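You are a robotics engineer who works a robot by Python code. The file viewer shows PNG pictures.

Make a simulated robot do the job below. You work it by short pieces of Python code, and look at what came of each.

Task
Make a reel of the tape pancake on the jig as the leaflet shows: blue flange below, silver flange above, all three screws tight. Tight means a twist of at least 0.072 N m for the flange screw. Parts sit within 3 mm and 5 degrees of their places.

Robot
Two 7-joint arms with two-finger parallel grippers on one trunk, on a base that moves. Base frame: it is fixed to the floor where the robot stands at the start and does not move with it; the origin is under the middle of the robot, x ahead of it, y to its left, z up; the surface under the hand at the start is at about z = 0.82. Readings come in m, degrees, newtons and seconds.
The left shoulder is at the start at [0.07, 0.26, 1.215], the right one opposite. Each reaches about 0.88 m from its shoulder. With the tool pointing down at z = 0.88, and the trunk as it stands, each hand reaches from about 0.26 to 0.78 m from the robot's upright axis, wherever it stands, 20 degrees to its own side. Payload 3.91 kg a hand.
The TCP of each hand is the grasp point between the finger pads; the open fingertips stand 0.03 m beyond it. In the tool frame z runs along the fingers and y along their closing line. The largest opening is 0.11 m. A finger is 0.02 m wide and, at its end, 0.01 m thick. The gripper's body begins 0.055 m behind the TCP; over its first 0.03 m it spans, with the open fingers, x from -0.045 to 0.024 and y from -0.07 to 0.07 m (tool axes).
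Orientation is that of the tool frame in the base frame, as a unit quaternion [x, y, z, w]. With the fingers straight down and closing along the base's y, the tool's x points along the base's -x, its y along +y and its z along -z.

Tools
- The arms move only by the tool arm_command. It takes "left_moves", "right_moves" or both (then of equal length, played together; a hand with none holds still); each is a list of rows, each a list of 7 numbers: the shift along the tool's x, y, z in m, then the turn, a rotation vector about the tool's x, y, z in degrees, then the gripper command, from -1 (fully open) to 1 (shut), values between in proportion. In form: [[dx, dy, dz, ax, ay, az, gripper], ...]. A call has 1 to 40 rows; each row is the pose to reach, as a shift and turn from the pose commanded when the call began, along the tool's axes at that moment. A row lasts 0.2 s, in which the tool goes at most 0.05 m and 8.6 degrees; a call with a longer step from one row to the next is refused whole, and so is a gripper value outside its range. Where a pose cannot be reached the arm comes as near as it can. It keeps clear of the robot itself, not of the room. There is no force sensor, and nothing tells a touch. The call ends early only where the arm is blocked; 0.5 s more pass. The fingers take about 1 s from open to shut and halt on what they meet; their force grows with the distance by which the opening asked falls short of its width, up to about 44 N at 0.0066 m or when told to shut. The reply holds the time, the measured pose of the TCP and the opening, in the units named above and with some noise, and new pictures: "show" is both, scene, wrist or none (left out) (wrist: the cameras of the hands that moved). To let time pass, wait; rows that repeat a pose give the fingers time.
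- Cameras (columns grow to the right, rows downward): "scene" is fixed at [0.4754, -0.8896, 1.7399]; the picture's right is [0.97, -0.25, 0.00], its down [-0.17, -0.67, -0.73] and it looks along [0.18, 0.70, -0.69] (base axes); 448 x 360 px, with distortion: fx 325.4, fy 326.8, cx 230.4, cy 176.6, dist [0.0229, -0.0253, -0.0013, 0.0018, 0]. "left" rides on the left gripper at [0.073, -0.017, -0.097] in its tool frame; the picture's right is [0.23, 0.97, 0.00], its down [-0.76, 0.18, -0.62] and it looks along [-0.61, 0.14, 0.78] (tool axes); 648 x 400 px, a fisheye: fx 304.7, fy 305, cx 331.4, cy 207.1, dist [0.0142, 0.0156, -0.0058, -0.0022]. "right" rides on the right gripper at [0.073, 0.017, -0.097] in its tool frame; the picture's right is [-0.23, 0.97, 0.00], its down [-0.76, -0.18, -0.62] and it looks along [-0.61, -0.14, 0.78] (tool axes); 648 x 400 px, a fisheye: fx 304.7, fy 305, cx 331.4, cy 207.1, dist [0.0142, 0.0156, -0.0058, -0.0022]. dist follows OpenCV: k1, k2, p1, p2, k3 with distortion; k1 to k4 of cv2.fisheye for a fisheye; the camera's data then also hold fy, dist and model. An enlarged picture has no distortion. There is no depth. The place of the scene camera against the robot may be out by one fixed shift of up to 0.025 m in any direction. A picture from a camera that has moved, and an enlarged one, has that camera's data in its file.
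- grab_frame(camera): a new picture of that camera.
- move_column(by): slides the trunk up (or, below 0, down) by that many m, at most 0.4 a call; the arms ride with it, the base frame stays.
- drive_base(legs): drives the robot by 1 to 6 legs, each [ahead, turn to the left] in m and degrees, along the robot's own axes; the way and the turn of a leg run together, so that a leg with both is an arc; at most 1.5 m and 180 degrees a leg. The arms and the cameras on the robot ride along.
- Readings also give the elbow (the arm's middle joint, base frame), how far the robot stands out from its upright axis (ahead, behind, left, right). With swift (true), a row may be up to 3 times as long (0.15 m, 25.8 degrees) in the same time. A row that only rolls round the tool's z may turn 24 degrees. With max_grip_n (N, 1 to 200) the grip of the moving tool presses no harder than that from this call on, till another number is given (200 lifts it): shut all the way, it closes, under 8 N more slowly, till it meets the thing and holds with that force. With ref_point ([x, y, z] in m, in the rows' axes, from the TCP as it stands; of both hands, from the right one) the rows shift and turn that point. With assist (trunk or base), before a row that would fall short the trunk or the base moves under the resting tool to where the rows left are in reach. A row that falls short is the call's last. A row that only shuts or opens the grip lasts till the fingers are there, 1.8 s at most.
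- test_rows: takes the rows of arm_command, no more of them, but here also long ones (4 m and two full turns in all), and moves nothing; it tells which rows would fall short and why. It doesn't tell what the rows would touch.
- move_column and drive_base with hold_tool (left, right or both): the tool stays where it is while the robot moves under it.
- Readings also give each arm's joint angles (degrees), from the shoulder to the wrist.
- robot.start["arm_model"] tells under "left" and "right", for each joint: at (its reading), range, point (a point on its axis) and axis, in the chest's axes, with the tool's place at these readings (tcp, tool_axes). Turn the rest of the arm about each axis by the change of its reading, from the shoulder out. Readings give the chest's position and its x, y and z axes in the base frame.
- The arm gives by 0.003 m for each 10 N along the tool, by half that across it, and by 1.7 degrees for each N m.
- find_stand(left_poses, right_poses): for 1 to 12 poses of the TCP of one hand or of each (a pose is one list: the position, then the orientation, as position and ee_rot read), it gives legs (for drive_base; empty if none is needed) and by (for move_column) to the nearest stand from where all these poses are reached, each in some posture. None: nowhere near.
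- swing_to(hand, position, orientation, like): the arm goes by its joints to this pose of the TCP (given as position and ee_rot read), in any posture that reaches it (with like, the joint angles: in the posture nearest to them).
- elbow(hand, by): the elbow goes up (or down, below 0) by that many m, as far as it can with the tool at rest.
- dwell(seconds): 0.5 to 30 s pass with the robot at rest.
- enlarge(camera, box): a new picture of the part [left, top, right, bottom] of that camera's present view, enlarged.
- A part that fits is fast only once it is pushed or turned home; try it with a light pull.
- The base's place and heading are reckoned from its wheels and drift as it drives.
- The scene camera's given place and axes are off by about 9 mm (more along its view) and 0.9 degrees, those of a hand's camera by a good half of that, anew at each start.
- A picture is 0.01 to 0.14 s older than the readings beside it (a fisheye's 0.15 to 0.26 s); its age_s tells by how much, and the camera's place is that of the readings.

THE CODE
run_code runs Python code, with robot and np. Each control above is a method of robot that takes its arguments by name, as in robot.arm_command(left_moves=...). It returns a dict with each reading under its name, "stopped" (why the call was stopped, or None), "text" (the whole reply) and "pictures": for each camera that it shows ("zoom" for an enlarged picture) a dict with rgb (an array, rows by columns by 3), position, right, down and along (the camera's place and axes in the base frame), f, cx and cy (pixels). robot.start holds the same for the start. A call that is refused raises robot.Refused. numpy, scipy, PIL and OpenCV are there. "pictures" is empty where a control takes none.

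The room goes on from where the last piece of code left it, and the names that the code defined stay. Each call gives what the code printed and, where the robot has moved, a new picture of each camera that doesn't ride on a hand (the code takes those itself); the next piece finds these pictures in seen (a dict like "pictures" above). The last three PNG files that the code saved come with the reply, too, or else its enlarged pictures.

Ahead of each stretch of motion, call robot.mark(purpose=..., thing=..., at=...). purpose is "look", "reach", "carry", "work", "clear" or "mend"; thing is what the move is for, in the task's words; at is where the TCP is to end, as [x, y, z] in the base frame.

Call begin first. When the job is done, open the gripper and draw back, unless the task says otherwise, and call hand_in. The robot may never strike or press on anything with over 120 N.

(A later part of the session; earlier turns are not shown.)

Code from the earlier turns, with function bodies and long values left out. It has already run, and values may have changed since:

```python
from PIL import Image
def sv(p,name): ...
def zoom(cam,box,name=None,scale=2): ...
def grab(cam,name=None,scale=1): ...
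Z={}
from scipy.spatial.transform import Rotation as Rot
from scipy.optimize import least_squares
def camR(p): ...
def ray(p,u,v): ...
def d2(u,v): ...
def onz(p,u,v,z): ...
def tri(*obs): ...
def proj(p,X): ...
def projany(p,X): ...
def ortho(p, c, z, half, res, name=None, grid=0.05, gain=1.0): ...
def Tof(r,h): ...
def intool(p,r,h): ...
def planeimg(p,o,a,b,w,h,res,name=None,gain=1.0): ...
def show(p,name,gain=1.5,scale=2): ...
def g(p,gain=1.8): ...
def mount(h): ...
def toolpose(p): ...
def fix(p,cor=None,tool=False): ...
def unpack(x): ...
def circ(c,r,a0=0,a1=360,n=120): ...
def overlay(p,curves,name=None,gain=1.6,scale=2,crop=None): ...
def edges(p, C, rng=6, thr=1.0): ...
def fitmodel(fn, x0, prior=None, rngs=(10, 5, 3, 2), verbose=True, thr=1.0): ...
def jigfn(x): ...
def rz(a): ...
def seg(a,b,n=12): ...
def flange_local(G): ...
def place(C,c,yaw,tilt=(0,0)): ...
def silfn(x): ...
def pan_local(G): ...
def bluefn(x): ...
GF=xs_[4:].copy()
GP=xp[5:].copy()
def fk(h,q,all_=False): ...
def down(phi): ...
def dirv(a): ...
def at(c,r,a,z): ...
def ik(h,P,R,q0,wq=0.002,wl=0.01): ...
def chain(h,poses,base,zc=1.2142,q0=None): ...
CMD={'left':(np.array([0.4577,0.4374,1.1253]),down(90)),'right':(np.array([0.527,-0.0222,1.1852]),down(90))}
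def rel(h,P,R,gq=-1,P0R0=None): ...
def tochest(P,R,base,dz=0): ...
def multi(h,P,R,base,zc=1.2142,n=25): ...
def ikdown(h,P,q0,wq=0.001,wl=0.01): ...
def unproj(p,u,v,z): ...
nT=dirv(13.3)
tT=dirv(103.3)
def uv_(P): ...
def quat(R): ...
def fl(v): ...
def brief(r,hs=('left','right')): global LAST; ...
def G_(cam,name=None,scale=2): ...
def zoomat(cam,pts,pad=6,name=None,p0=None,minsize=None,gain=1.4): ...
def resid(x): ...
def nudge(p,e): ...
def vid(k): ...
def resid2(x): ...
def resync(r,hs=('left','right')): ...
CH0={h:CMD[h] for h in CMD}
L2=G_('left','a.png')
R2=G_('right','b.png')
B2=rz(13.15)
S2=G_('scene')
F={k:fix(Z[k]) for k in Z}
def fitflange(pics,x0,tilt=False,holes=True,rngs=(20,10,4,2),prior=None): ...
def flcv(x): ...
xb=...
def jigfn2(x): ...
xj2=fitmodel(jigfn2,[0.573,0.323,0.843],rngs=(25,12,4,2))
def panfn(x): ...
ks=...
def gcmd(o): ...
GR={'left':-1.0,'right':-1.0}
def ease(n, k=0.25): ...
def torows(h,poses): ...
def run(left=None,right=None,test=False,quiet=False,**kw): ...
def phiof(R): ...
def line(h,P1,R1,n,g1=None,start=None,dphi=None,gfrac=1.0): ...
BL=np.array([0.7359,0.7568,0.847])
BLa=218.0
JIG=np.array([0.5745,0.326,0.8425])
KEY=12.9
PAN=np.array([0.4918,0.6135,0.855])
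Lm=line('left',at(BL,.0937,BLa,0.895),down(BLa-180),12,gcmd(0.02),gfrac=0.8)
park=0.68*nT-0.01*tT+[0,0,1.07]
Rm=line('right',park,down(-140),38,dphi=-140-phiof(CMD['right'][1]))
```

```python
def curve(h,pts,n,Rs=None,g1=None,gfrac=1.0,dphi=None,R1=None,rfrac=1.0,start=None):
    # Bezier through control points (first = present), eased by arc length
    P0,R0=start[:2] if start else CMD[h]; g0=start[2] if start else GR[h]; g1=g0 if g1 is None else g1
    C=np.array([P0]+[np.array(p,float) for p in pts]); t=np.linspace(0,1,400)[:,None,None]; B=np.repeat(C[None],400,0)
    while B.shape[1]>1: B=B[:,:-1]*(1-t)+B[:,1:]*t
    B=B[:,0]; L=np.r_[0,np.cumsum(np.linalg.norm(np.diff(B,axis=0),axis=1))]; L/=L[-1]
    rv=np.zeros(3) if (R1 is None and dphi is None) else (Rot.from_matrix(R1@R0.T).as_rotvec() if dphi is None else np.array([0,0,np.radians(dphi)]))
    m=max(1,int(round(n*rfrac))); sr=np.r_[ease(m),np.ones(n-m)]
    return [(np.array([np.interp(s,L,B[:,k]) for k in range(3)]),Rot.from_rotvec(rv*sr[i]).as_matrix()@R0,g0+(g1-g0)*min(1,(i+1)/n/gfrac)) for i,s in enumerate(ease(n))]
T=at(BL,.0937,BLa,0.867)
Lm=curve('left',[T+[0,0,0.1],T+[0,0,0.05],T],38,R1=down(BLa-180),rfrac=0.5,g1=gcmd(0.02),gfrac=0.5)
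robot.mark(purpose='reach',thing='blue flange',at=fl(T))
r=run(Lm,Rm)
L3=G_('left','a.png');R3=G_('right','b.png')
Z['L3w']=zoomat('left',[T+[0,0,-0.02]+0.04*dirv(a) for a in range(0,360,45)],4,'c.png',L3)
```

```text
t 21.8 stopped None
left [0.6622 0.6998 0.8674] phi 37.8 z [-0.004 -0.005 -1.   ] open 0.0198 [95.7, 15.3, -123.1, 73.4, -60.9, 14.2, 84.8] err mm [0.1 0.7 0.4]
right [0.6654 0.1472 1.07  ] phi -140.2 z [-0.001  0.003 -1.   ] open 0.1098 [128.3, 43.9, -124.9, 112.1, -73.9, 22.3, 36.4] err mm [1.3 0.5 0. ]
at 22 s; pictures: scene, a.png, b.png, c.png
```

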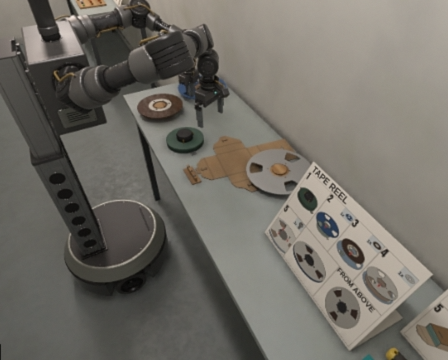

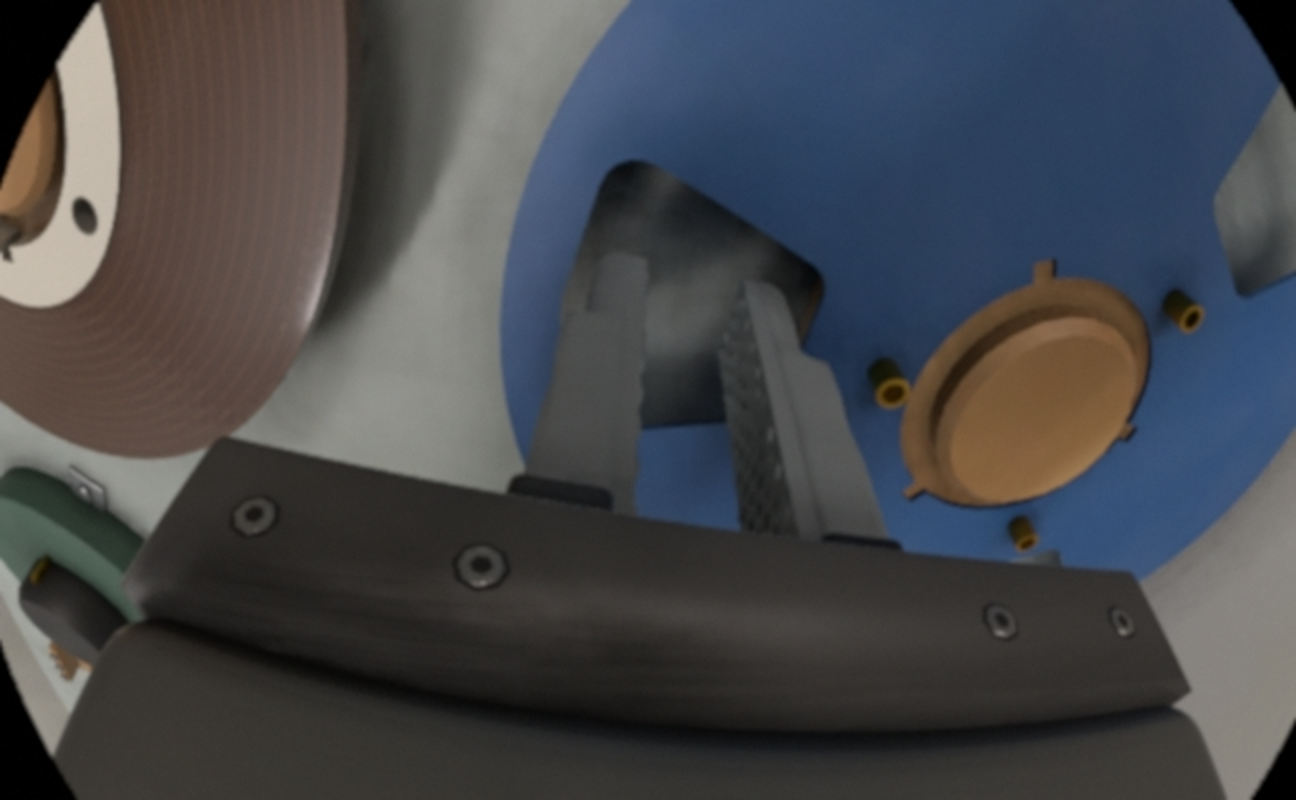

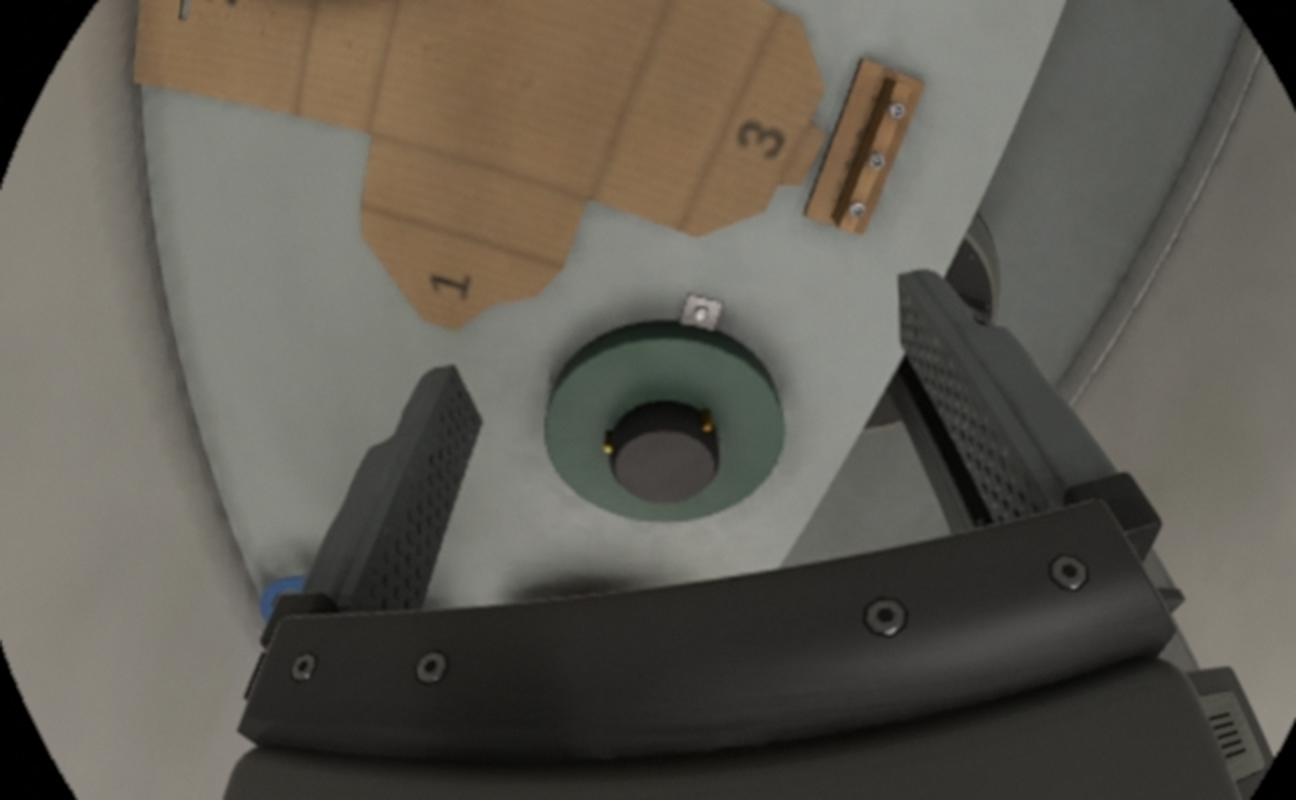

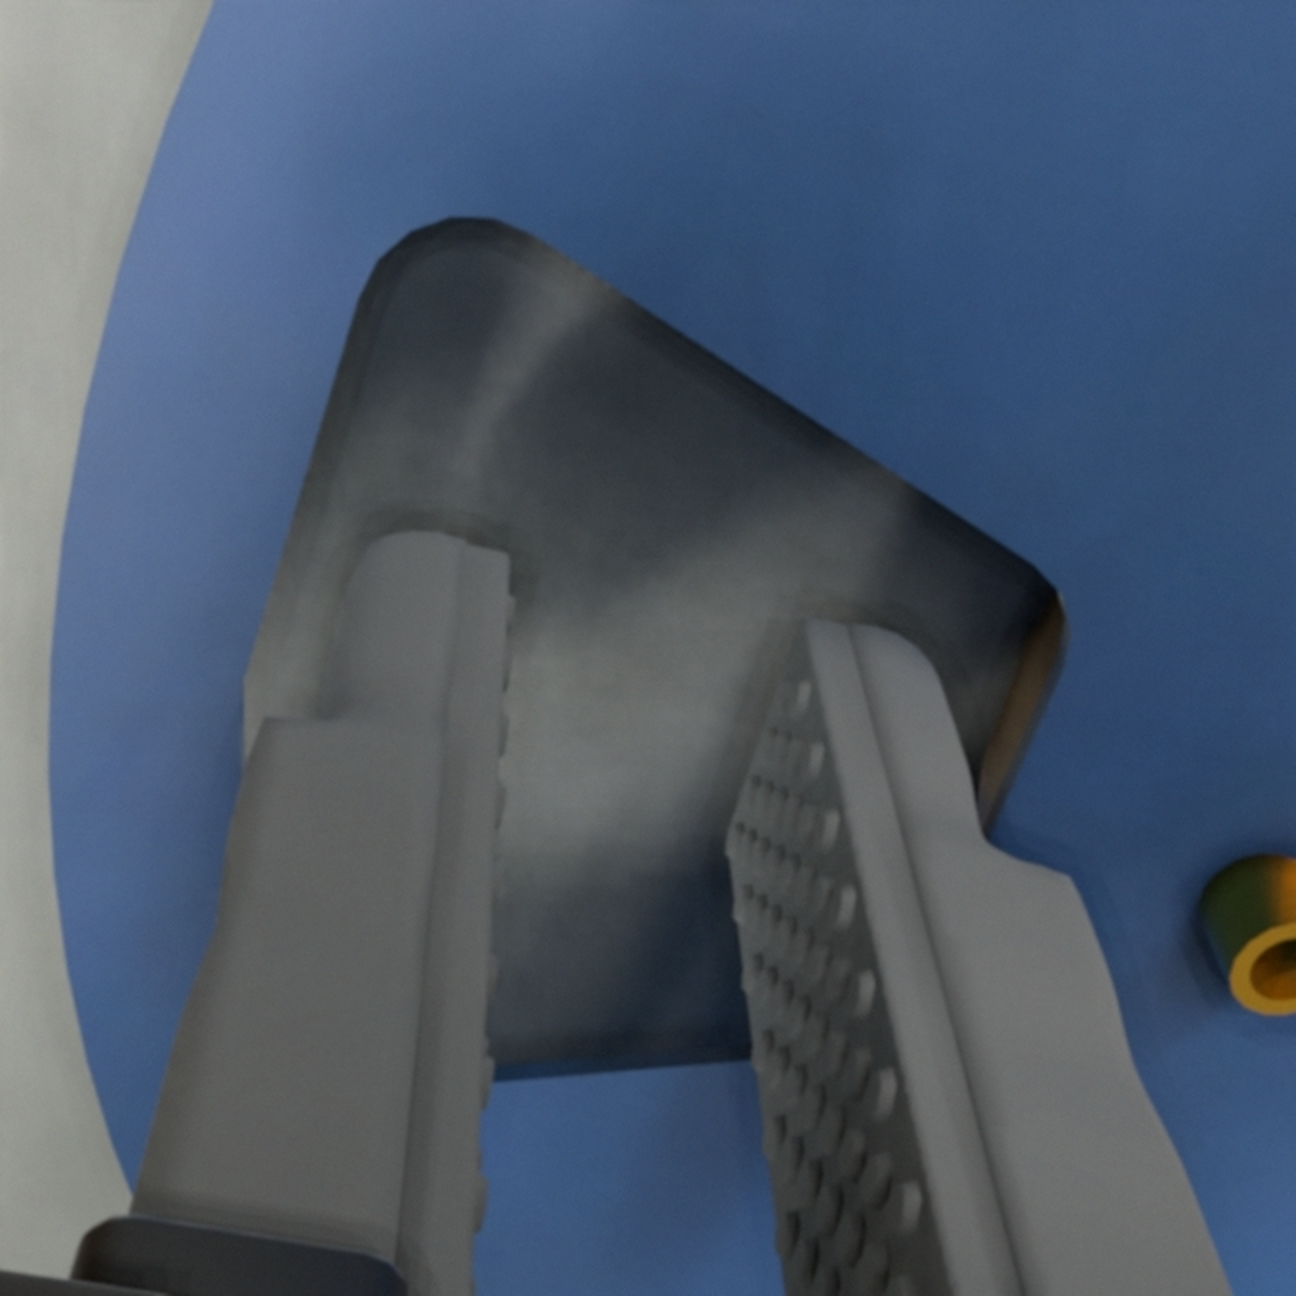

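```python
def seeflange(h,x0,name=None,holes=False,rngs=(16,8,4,2),sel=None):
    p0=G_(h); c=np.array(x0[:3]); t,R=toolpose(p0)
    p1=zoomat(h,circ(c,0.055),4,p0=p0); p2=zoomat(h,np.vstack([t+R@[0,0,0.02]+0.045*dirv(a) for a in range(0,360,45)]),4,p0=p0)
    pics=[fix(p1),fix(p2),fix(p0)]
    x=fitflange(pics,x0[:4],tilt=True,holes=holes,rngs=rngs)
    n=Rot.from_rotvec([x[4],x[5],0]).as_matrix()[:,2]
    print('world',x[:4],'tilt deg',np.degrees(x[4:]),'| in tool mm',(R.T@(x[:3]-t)*1000).round(2),'yaw-phi %.2f'%((x[3]-phiof(R)+60)%120-60),'normal',(R.T@n).round(4))
    if name:
        Image.fromarray(np.hstack([overlay(pics[0],[flcv(x)],scale=1),overlay(pics[1],[flcv(x)],scale=1)])).save(name)
    return x,(t,R),pics
xb,tp,_=seeflange('left',[*BL,-22],'a.png')
robot.mark(purpose='reach',thing='blue flange',at=fl(CMD['left'][0]))
P,R=CMD['left']
r=run([(P,R,gcmd(0.05))])
xb,tp,_=seeflange('left',xb,'b.png')
```

```text
n 366 med 0.47 inl 0.61
world [  0.7349   0.7559   0.8477 -22.1977] tilt deg [-0.2092 -0.0926] | in tool mm [ 0.9  93.52 18.95] yaw-phi 59.99 normal [ 0.0027 -0.0028 -1.    ]
t 27.0 stopped None
left [0.662  0.6985 0.8667] phi 37.9 z [-0.003 -0.001 -1.   ] open 0.0359 [95.7, 15.2, -123.0, 73.5, -60.9, 14.1, 85.0] err mm [-0.1 -0.6 -0.3]
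n 363 med 0.51 inl 0.62
world [  0.7351   0.7566   0.8474 -22.3441] tilt deg [-0.2943 -0.16  ] | in tool mm [ 1.01 93.78 18.98] yaw-phi 59.73 normal [ 0.0046 -0.0024 -1.    ]
at 27 s; pictures: scene, a.png, b.png
```

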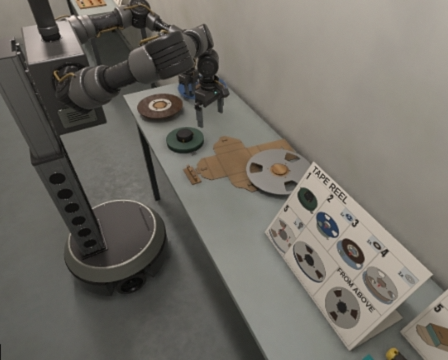

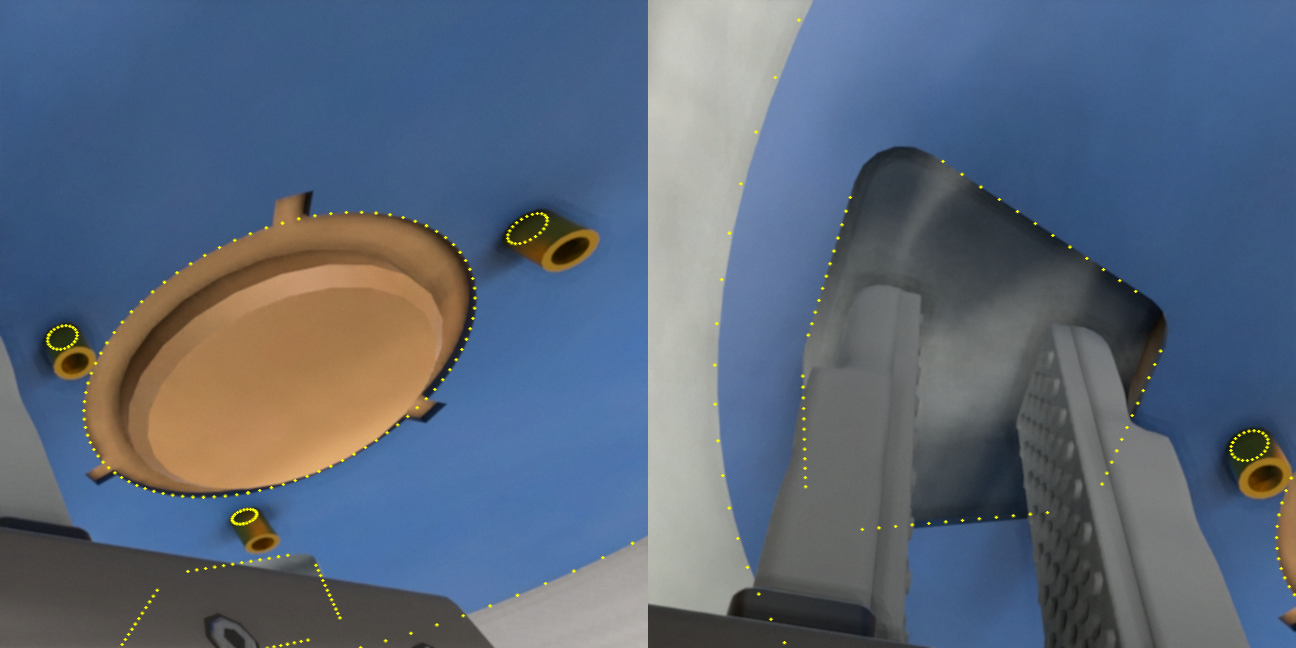

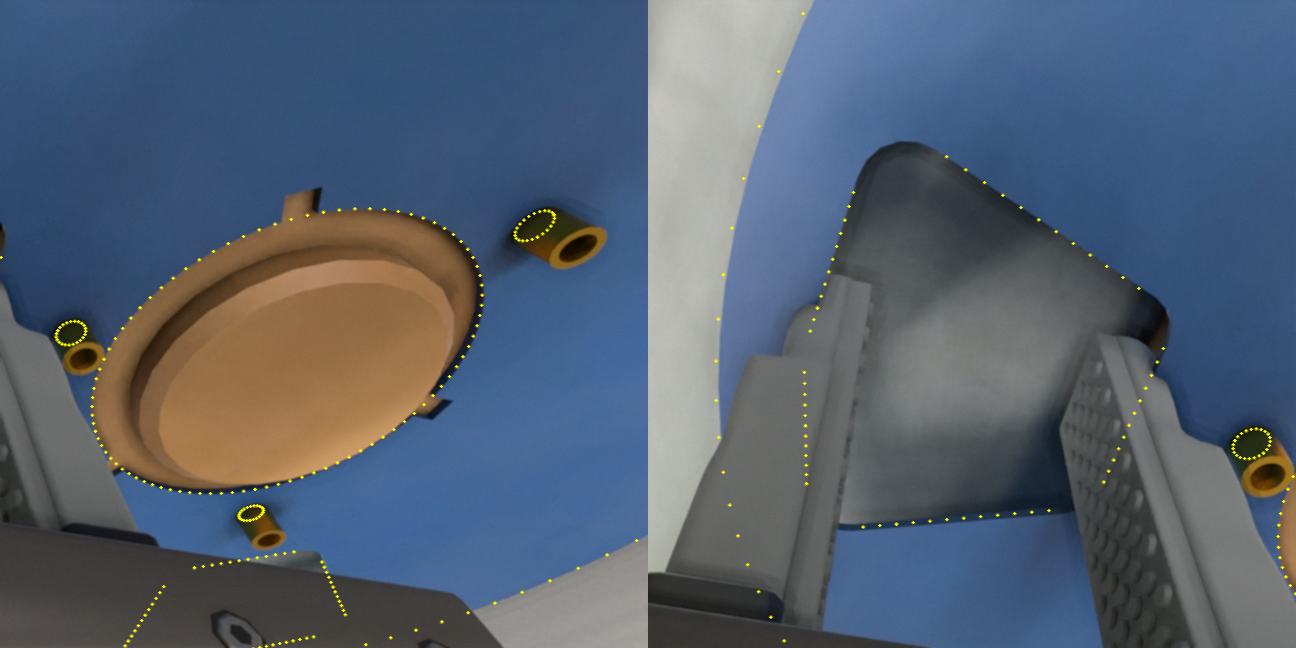

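```python
P,R=CMD['left']
robot.mark(purpose='carry',thing='blue flange',at=fl(at(JIG,.0937,KEY+60,0.874)))
r=run(line('left',P+[0,0,0.018],R,5))
xb,tp,_=seeflange('left',[xb[0],xb[1],xb[2]+0.018,xb[3]],'a.png',rngs=(30,16,8,4,2))
p=zoomat('scene',circ(xb[:3],0.14),4,'b.png')
```

```text
t 28.5 stopped None
left [0.6621 0.6995 0.8839] phi 37.9 z [-0.004 -0.005 -1.   ] open 0.0359 [97.4, 15.9, -122.2, 74.9, -62.3, 14.8, 85.2] err mm [ 0.   0.4 -1.1]
n 315 med 0.51 inl 0.62
world [  0.7347   0.7581   0.8631 -22.5813] tilt deg [-0.8519  1.1299] | in tool mm [ 0.69 94.32 20.39] yaw-phi 59.53 normal [-0.0019  0.0183 -0.9998]
at 30 s; pictures: scene, a.png, b.png
```

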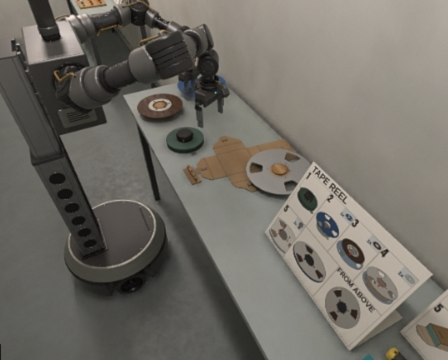

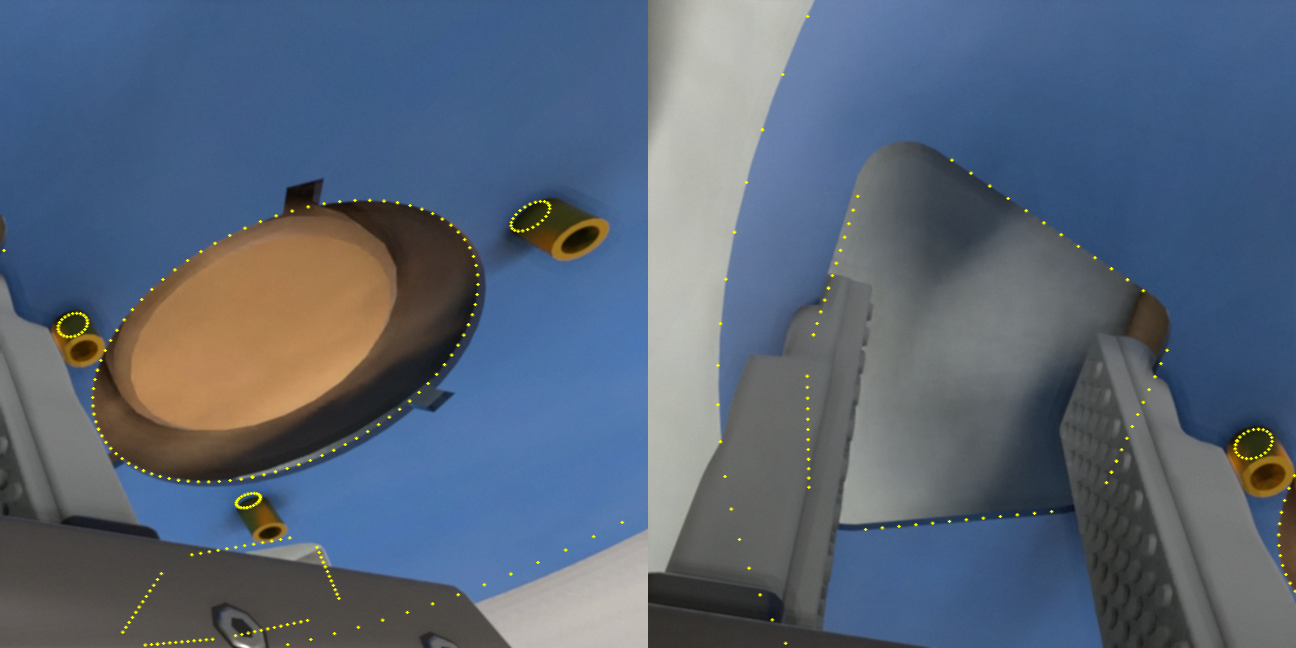

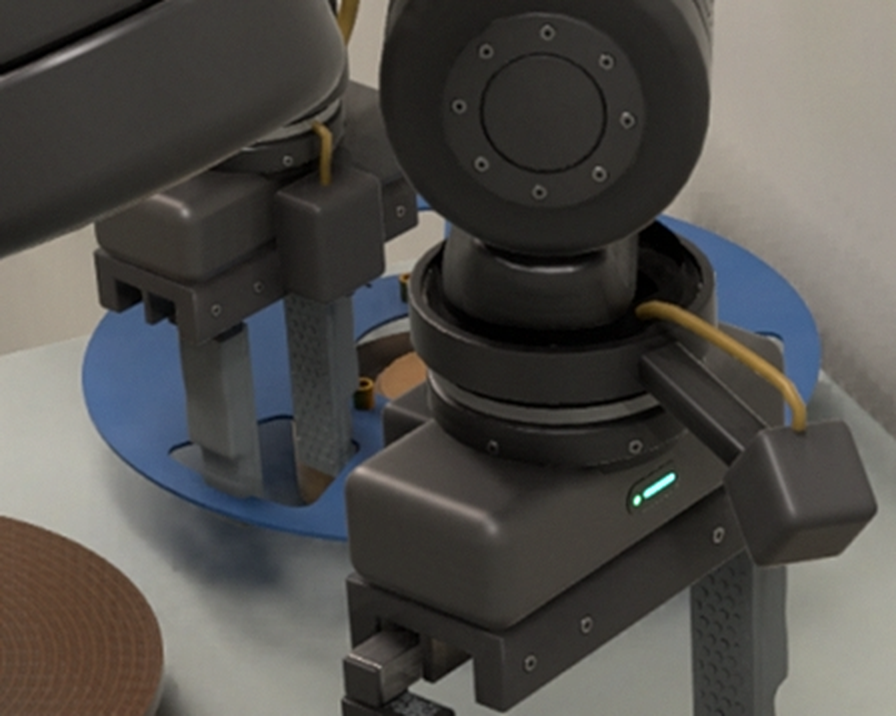

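```python
def hidden(p,X,opening,margin=0.0015):
    if p['cam']=='scene': return np.zeros(len(X),bool)
    t,R=p['tool']; o=R.T@(p['position']-t); D=(X-t)@R-o; hid=np.zeros(len(X),bool); w=opening/2
    boxes=[([-0.045,-0.075,-0.2],[0.0235,0.075,-0.054])]
    for sg in(1,-1):
        for z0,z1,th in((-0.06,0.003,0.0155),(0.0,0.03,0.0105)):
            a,b=sorted([sg*w,sg*(w+th)]); boxes.append(([-0.01,a,z0],[0.01,b,z1]))
    for lo,hi in boxes:
        with np.errstate(divide='ignore',invalid='ignore'):
            t1=(np.array(lo)-margin-o)/D; t2=(np.array(hi)+margin-o)/D
        tn=np.minimum(t1,t2).max(1); tf=np.maximum(t1,t2).min(1); hid|=(tn<tf)&(tn<1)&(tf>0)
    return hid
def fx(p,opening=None):
    q=fix(p)
    if p['cam']!='scene': q['tool']=toolpose(p); q['open']=LAST[p['cam']+'_opening'] if opening is None else opening
    return q
def fit2(pics,model,x0,rngs=(16,8,4,2),prior=None,thr=2.0,verbose=True,extra=None):
    # model(x) -> list of (points, wall normals or None); edges whose side wall faces the camera are left out
    x=np.array(x0,float)
    for rng in rngs:
        M=model(x); sel=[]
        for p in pics:
            rg=rng if p['f']>400 else max(2,rng/3)
            for j,(C,N) in enumerate(M):
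                e,n,ok=edges(p,C,rg,thr); ok&=~hidden(p,C,p.get('open',0))
                ok&=((C-p['position'])@p['along']>0)
                if extra: ok&=~extra(p,C)
                if N is not None:
                    v=p['position']-C; v/=np.linalg.norm(v,axis=1)[:,None]; ok&=((v*N).sum(1)<0.02)
                if ok.any(): sel.append((p,j,e[ok],n[ok],ok))
        def f(x):
            M=model(x); o=[((projany(p,M[j][0][ok])-e)*n).sum(1) for p,j,e,n,ok in sel]
            if prior: o.append(np.atleast_1d(prior(x)))
            return np.concatenate(o)
        s=least_squares(f,x,loss='cauchy',f_scale=max(0.4,rng/6),x_scale=0.001); x=s.x
    if verbose: print('  n',len(s.fun),'med',np.median(np.abs(s.fun)).round(2),'inl',(np.abs(s.fun)<0.7).mean().round(2))
    fit2.sel=sel; return x
def ring(c,r,n,sign):
    C=circ(c,r,0,360,n); N=(C-np.array(c))/r*sign; return C,(N if sign else None)
def flange_parts(kind,postz=0.008,postr=0.004):
    C=flange_local(GF); out=[ring((0,0,0),GF[0],240,1),ring((0,0,0),GF[1],150,-1)]
    for k in range(3):
        M=rz(120*k); wc=M@[0.095,0,0]
        for n,v in C.items():
            if n[0]=='w' and n[2]==str(k):
                v=seg(v[0],v[-1],20); d=v[-1]-v[0]; N=np.array([d[1],-d[0],0]);N/=np.linalg.norm(N); N*=np.sign(N@(wc-v[0])); out.append((v,np.tile(N,(len(v),1))))
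        if kind=='blue': out.append(ring(M@[GF[2],0,postz],postr,40,1))
        else: out.append(ring(M@[GF[2],0,0],GF[3],40,-1))
    return out
def posed(parts,x):
    M=Rot.from_rotvec([x[4],x[5],0]).as_matrix()@rz(x[3]*1000)
    return [(C@M.T+x[:3],None if N is None else N@M.T) for C,N in parts]
def report(x,h=None,pic=None):
    s='world %s yaw %.2f tilt %s'%(np.round(x[:3],4),x[3]*1000,np.degrees(x[4:6]).round(2))
    if pic is not None and 'tool' in pic:
        t,R=pic['tool']; n=Rot.from_rotvec([x[4],x[5],0]).as_matrix()[:,2]
        s+=' | tool mm %s yaw-phi %.2f normal %s'%((R.T@(x[:3]-t)*1000).round(2),(x[3]*1000-phiof(R))%120,(R.T@n).round(4))
    print(s)
def allpts(M): return np.vstack([C for C,N in M])
def handpics(h,c):
    p0=G_(h); t,R=toolpose(p0)
    return [fx(zoomat(h,circ(c,0.055),4,p0=p0)),fx(zoomat(h,np.vstack([t+R@[0,0,0.02]+0.045*dirv(a) for a in range(0,360,45)]),4,p0=p0)),fx(p0)]
pics=handpics('left',xb[:3])
x=fit2(pics,lambda x:posed(flange_parts('blue',x[6],x[7]),x),[*xb[:3],xb[3]/1000,0,0,0.0075,0.004],rngs=(16,10,6,3,2)); report(x,pic=pics[0]); print(x[6:])
Image.fromarray(np.hstack([overlay(p,[allpts(posed(flange_parts('blue',x[6],x[7]),x))],scale=1) for p in pics[:2]])).save('a.png')
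```

```text
n 328 med 0.42 inl 0.73
world [0.7346 0.7579 0.8638] yaw -22.52 tilt [-0.61 -0.06] | tool mm [ 0.76 94.11 19.39] yaw-phi 59.62 normal [ 0.0078 -0.0008 -1.    ]
[0.0091 0.0022]
at 32 s; pictures: a.png
```

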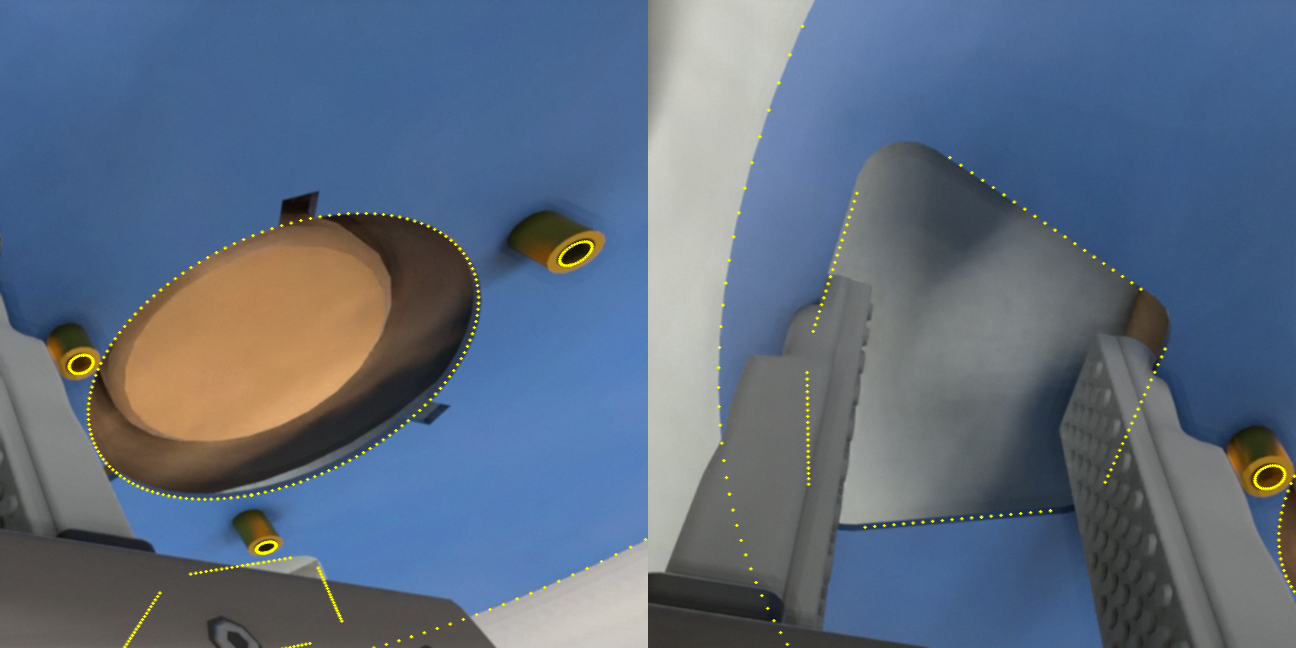

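```python
def bez(pts,n,k=0.25):
    C=np.array(pts,float); t=np.linspace(0,1,400)[:,None,None]; B=np.repeat(C[None],400,0)
    while B.shape[1]>1: B=B[:,:-1]*(1-t)+B[:,1:]*t
    B=B[:,0]; L=np.r_[0,np.cumsum(np.linalg.norm(np.diff(B,axis=0),axis=1))]; L/=L[-1]
    return np.array([[np.interp(s,L,B[:,k_]) for k_ in range(3)] for s in ease(n,k)])
def carry(h,off,ctrl,dphi,n,rfrac=1.0):
    # move the held point (tool offset off) along a curve, turning about the upright
    P0,R0=CMD[h]; c0=P0+R0@off; cs=bez([c0]+ctrl,n); m=int(round(n*rfrac)); sr=np.r_[ease(m),np.ones(n-m)]
    return [(c-rz(dphi*s)@R0@off,rz(dphi*s)@R0,GR[h]) for c,s in zip(cs,sr)]
offB=np.array([0.0008,0.0941,0.0194]); dyawB=59.62
phi1=(KEY+60)-dyawB-120   # hand azimuth at the jig
print(phi1)
c0=CMD['left'][0]+CMD['left'][1]@offB; c1=np.array([JIG[0],JIG[1],0.884])
Lm=carry('left',offB,[c0+[-0.005,-0.01,0.06],c1+[0.005,0.02,0.055],c1],phi1-phiof(CMD['left'][1]),27,0.92)
print(np.array([p[0] for p in Lm])[::3]); run(Lm,test=True)
r=run(Lm)
L4=G_('left','a.png');R4=G_('right','b.png')
```

```text
-106.72
[[0.6613 0.6995 0.8867]
 [0.6459 0.6945 0.904 ]
 [0.6157 0.6739 0.9211]
 [0.5928 0.6457 0.9317]
 [0.5844 0.6131 0.9369]
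 [0.5881 0.571  0.938 ]
 [0.5993 0.5157 0.9346]
 [0.6041 0.4536 0.9245]
 [0.6019 0.4201 0.9092]]
every row is in reach
t 40.2 stopped None
left [0.6001 0.415  0.9037] phi -106.9 z [ 0.001  0.01  -1.   ] open 0.0359 [102.2, -14.5, -120.4, 82.1, -58.6, 15.9, -22.3] err mm [-0.7 -1.4  0.3]
at 41 s; pictures: scene, a.png, b.png
```

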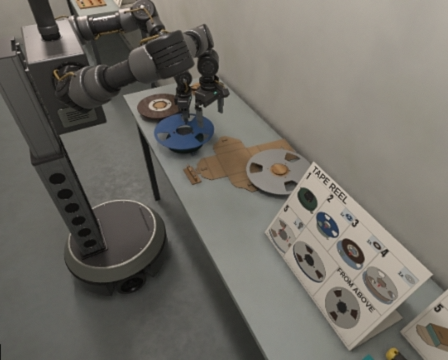

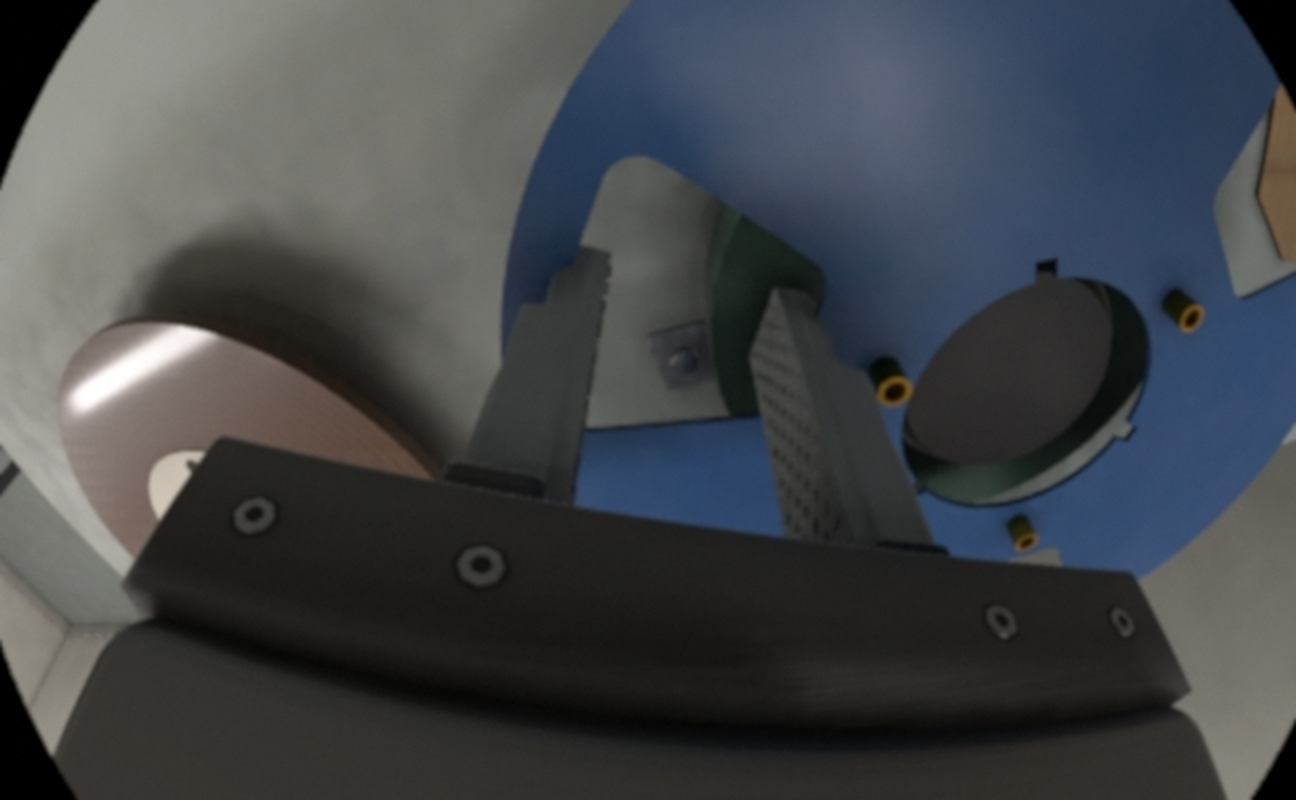

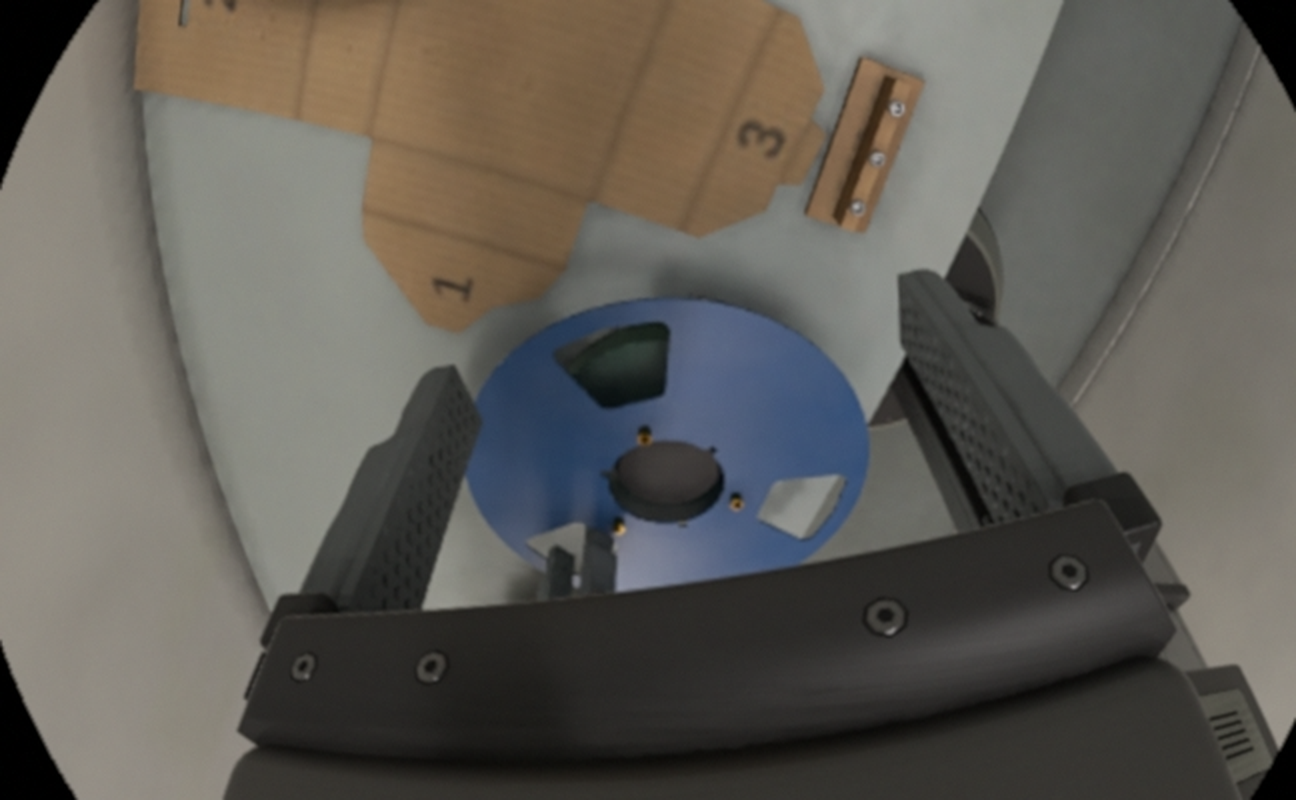

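```python
from matplotlib.path import Path as MPath
```

```text
Traceback (most recent call last):
  File "code35", line 2, in <module>
    from matplotlib.path import Path as MPath
ModuleNotFoundError: No module named 'matplotlib'
at 41 s; pictures: none, as the robot has not moved
```

```python
BLUEP=flange_parts('blue',0.009,0.0022); SILP=flange_parts('sil')
def disc_hides(x,kind,thick=0.002,m=0.001):
    M=Rot.from_rotvec([x[4],x[5],0]).as_matrix()@rz(x[3]*1000)
    def f(p,C):
        hid=np.zeros(len(C),bool); o=M.T@(p['position']-x[:3]); D=(C-x[:3])@M-o
        for z in(0,-thick):
            s=(z-o[2])/D[:,2]; Q=o+s[:,None]*D; r=np.hypot(Q[:,0],Q[:,1]); a=(np.degrees(np.arctan2(Q[:,1],Q[:,0]))+60)%120-60
            qx=r*np.cos(np.radians(a)); qy=np.abs(r*np.sin(np.radians(a)))
            op=(r<0.038-m)|(r>(0.115 if kind=='pan' else 0.1335)+m)
            if kind!='pan': op|=(qx>0.0682+m)&(qx<0.1206-0.14*qy-m)&(qy<0.0184+(qx-0.0682)*0.362-m)
            hid|=(s<1)&~op
        return hid
    return f
def jigparts(x):
    c=np.array(x[:3]); return [ring(c+[0,0,0.0277],0.033,150,0),ring(c-[0,0,0.0005],0.0849,240,1)]
picsL=handpics('left',c1); picsR=[fx(zoomat('right',circ(c1,0.06),4,p0=R4)),fx(zoomat('right',circ(c1,0.135),4,p0=R4))]
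for pics in(picsL,picsR):
    x=fit2(pics,lambda x:posed(BLUEP,x),[c1[0],c1[1]-0.001,c1[2],(KEY+60)/1000,0,0],rngs=(20,10,6,3,2)); report(x,pic=pics[0])
    xj=fit2(pics[:2],jigparts,JIG,rngs=(16,8,4,2),extra=disc_hides(x,'fl'),prior=lambda x:[(x[2]-0.8425)/0.0003],thr=1.0); print('jig',xj,'flange-jig mm',((x[:3]-xj)*1000).round(2))
    Image.fromarray(np.hstack([overlay(p,[allpts(posed(BLUEP,x)),allpts(jigparts(xj))],scale=1,gain=2.2) for p in pics[:2]])).save('a.png' if pics is picsL else 'b.png')
```

```text
n 321 med 0.29 inl 0.8
world [0.5745 0.3265 0.8834] yaw 72.64 tilt [0.78 0.24] | tool mm [ 0.69 94.11 19.7 ] yaw-phi 59.56 normal [ 0.0074  0.0021 -1.    ]
  n 135 med 0.24 inl 0.88
jig [0.5731 0.3265 0.8416] flange-jig mm [ 1.38  0.09 41.79]
  n 457 med 0.27 inl 0.76
world [0.5743 0.3276 0.8839] yaw 72.81 tilt [ 0.48 -0.16] | tool mm [-195.84  -47.24  187.85] yaw-phi 92.87 normal [ 0.0017  0.0089 -1.    ]
  n 135 med 0.56 inl 0.66
jig [0.579  0.3153 0.8546] flange-jig mm [-4.69 12.23 29.37]
at 43 s; pictures: a.png, b.png
```

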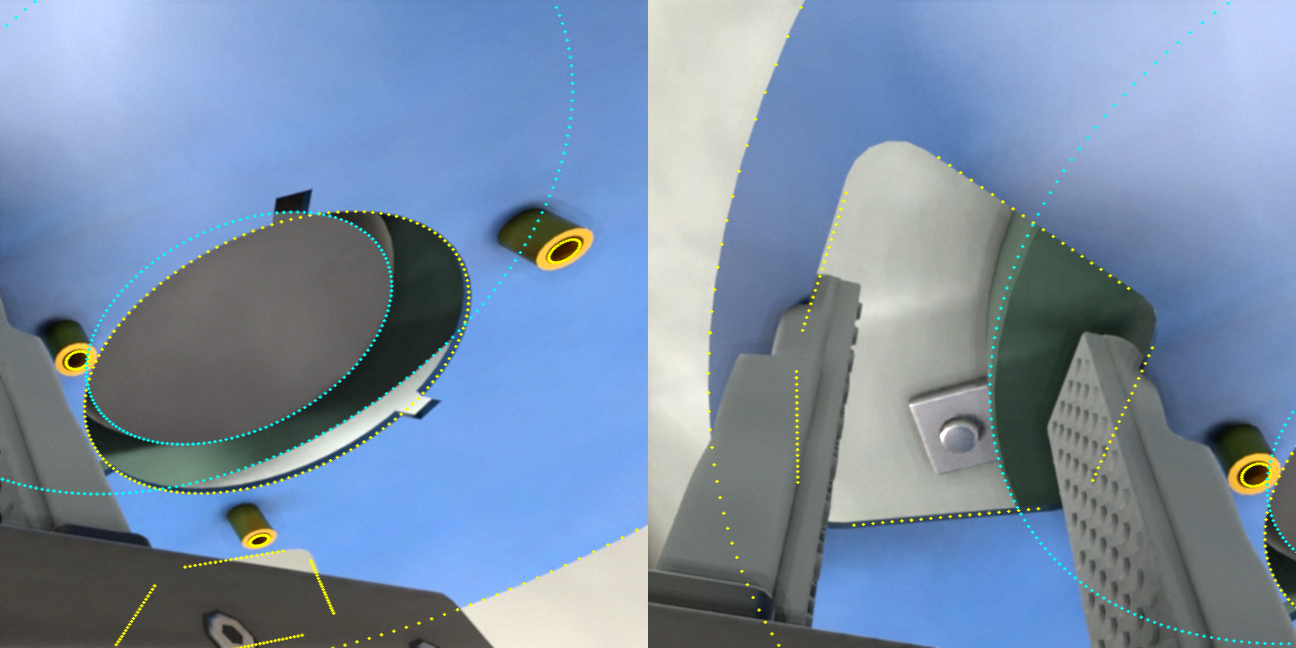

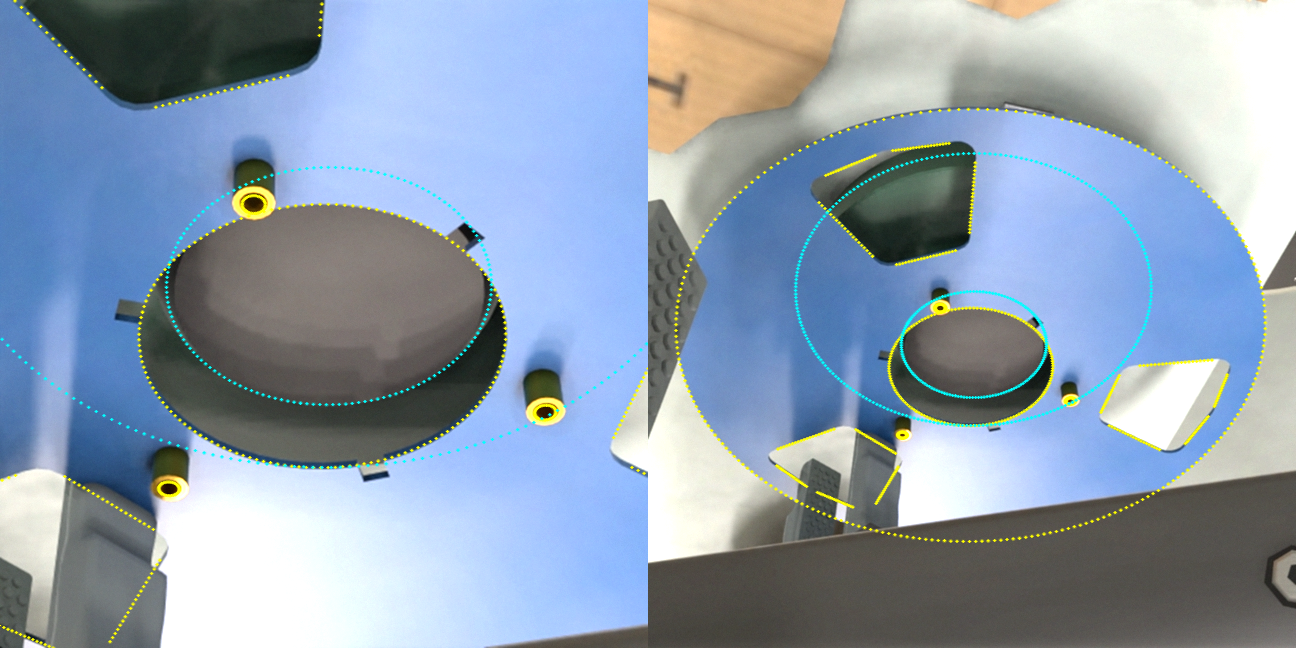

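```python
xR=x
xj=fit2(picsR,lambda x:jigparts([x[0],x[1],0.8425]),JIG[:2],rngs=(8,4,2),extra=disc_hides(xR,'fl'),thr=1.0); print('right view: flange-jig',((xR[:2]-xj)*1000).round(2))
def adjust(h,off,dpos,drot=(0,0,0)):
    # shift the held point by dpos and turn about it (degrees, base axes)
    P0,R0=CMD[h]; c=P0+R0@off; R=Rot.from_rotvec(np.radians(drot)).as_matrix()@R0; return c+np.array(dpos)-R@off,R
P1,R1=adjust('left',offB,[-0.0012,-0.0002,-0.0303],(-0.6,-0.05,0.15))
Lm=curve('left',[P1+[0,0,0.028],P1+[0,0,0.02],P1],10,R1=R1,rfrac=0.4)
r=run(Lm)
picsL=handpics('left',JIG+[0,0,0.011])
x=fit2(picsL,lambda x:posed(BLUEP,x),[0.5733,0.3263,0.853,(KEY+60)/1000,0,0],rngs=(20,10,6,3,2),extra=lambda p,C:np.hypot(*(C[:,:2]-JIG[:2]).T)<0.04); report(x,pic=picsL[0])
show(picsL[0],'a.png',2.0); p=zoomat('right',circ(JIG+[0,0,0.015],0.06),4,'b.png',gain=1.8)
```

```text
n 155 med 0.23 inl 0.79
right view: flange-jig [1.38 0.7 ]
t 46.9 stopped None
left [0.5984 0.4162 0.8746] phi -106.8 z [ 0.007 -0.007 -1.   ] open 0.0359 [98.6, -14.4, -122.0, 81.2, -56.8, 12.9, -22.9] err mm [-1.  -0.2  2.4]
  n 225 med 0.35 inl 0.7
world [0.5716 0.325  0.8539] yaw 72.92 tilt [-0.17 -0.05] | tool mm [ 1.18 94.14 19.78] yaw-phi 59.85 normal [ 0.0073  0.0028 -1.    ]
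at 49 s; pictures: scene, a.png, b.png
```

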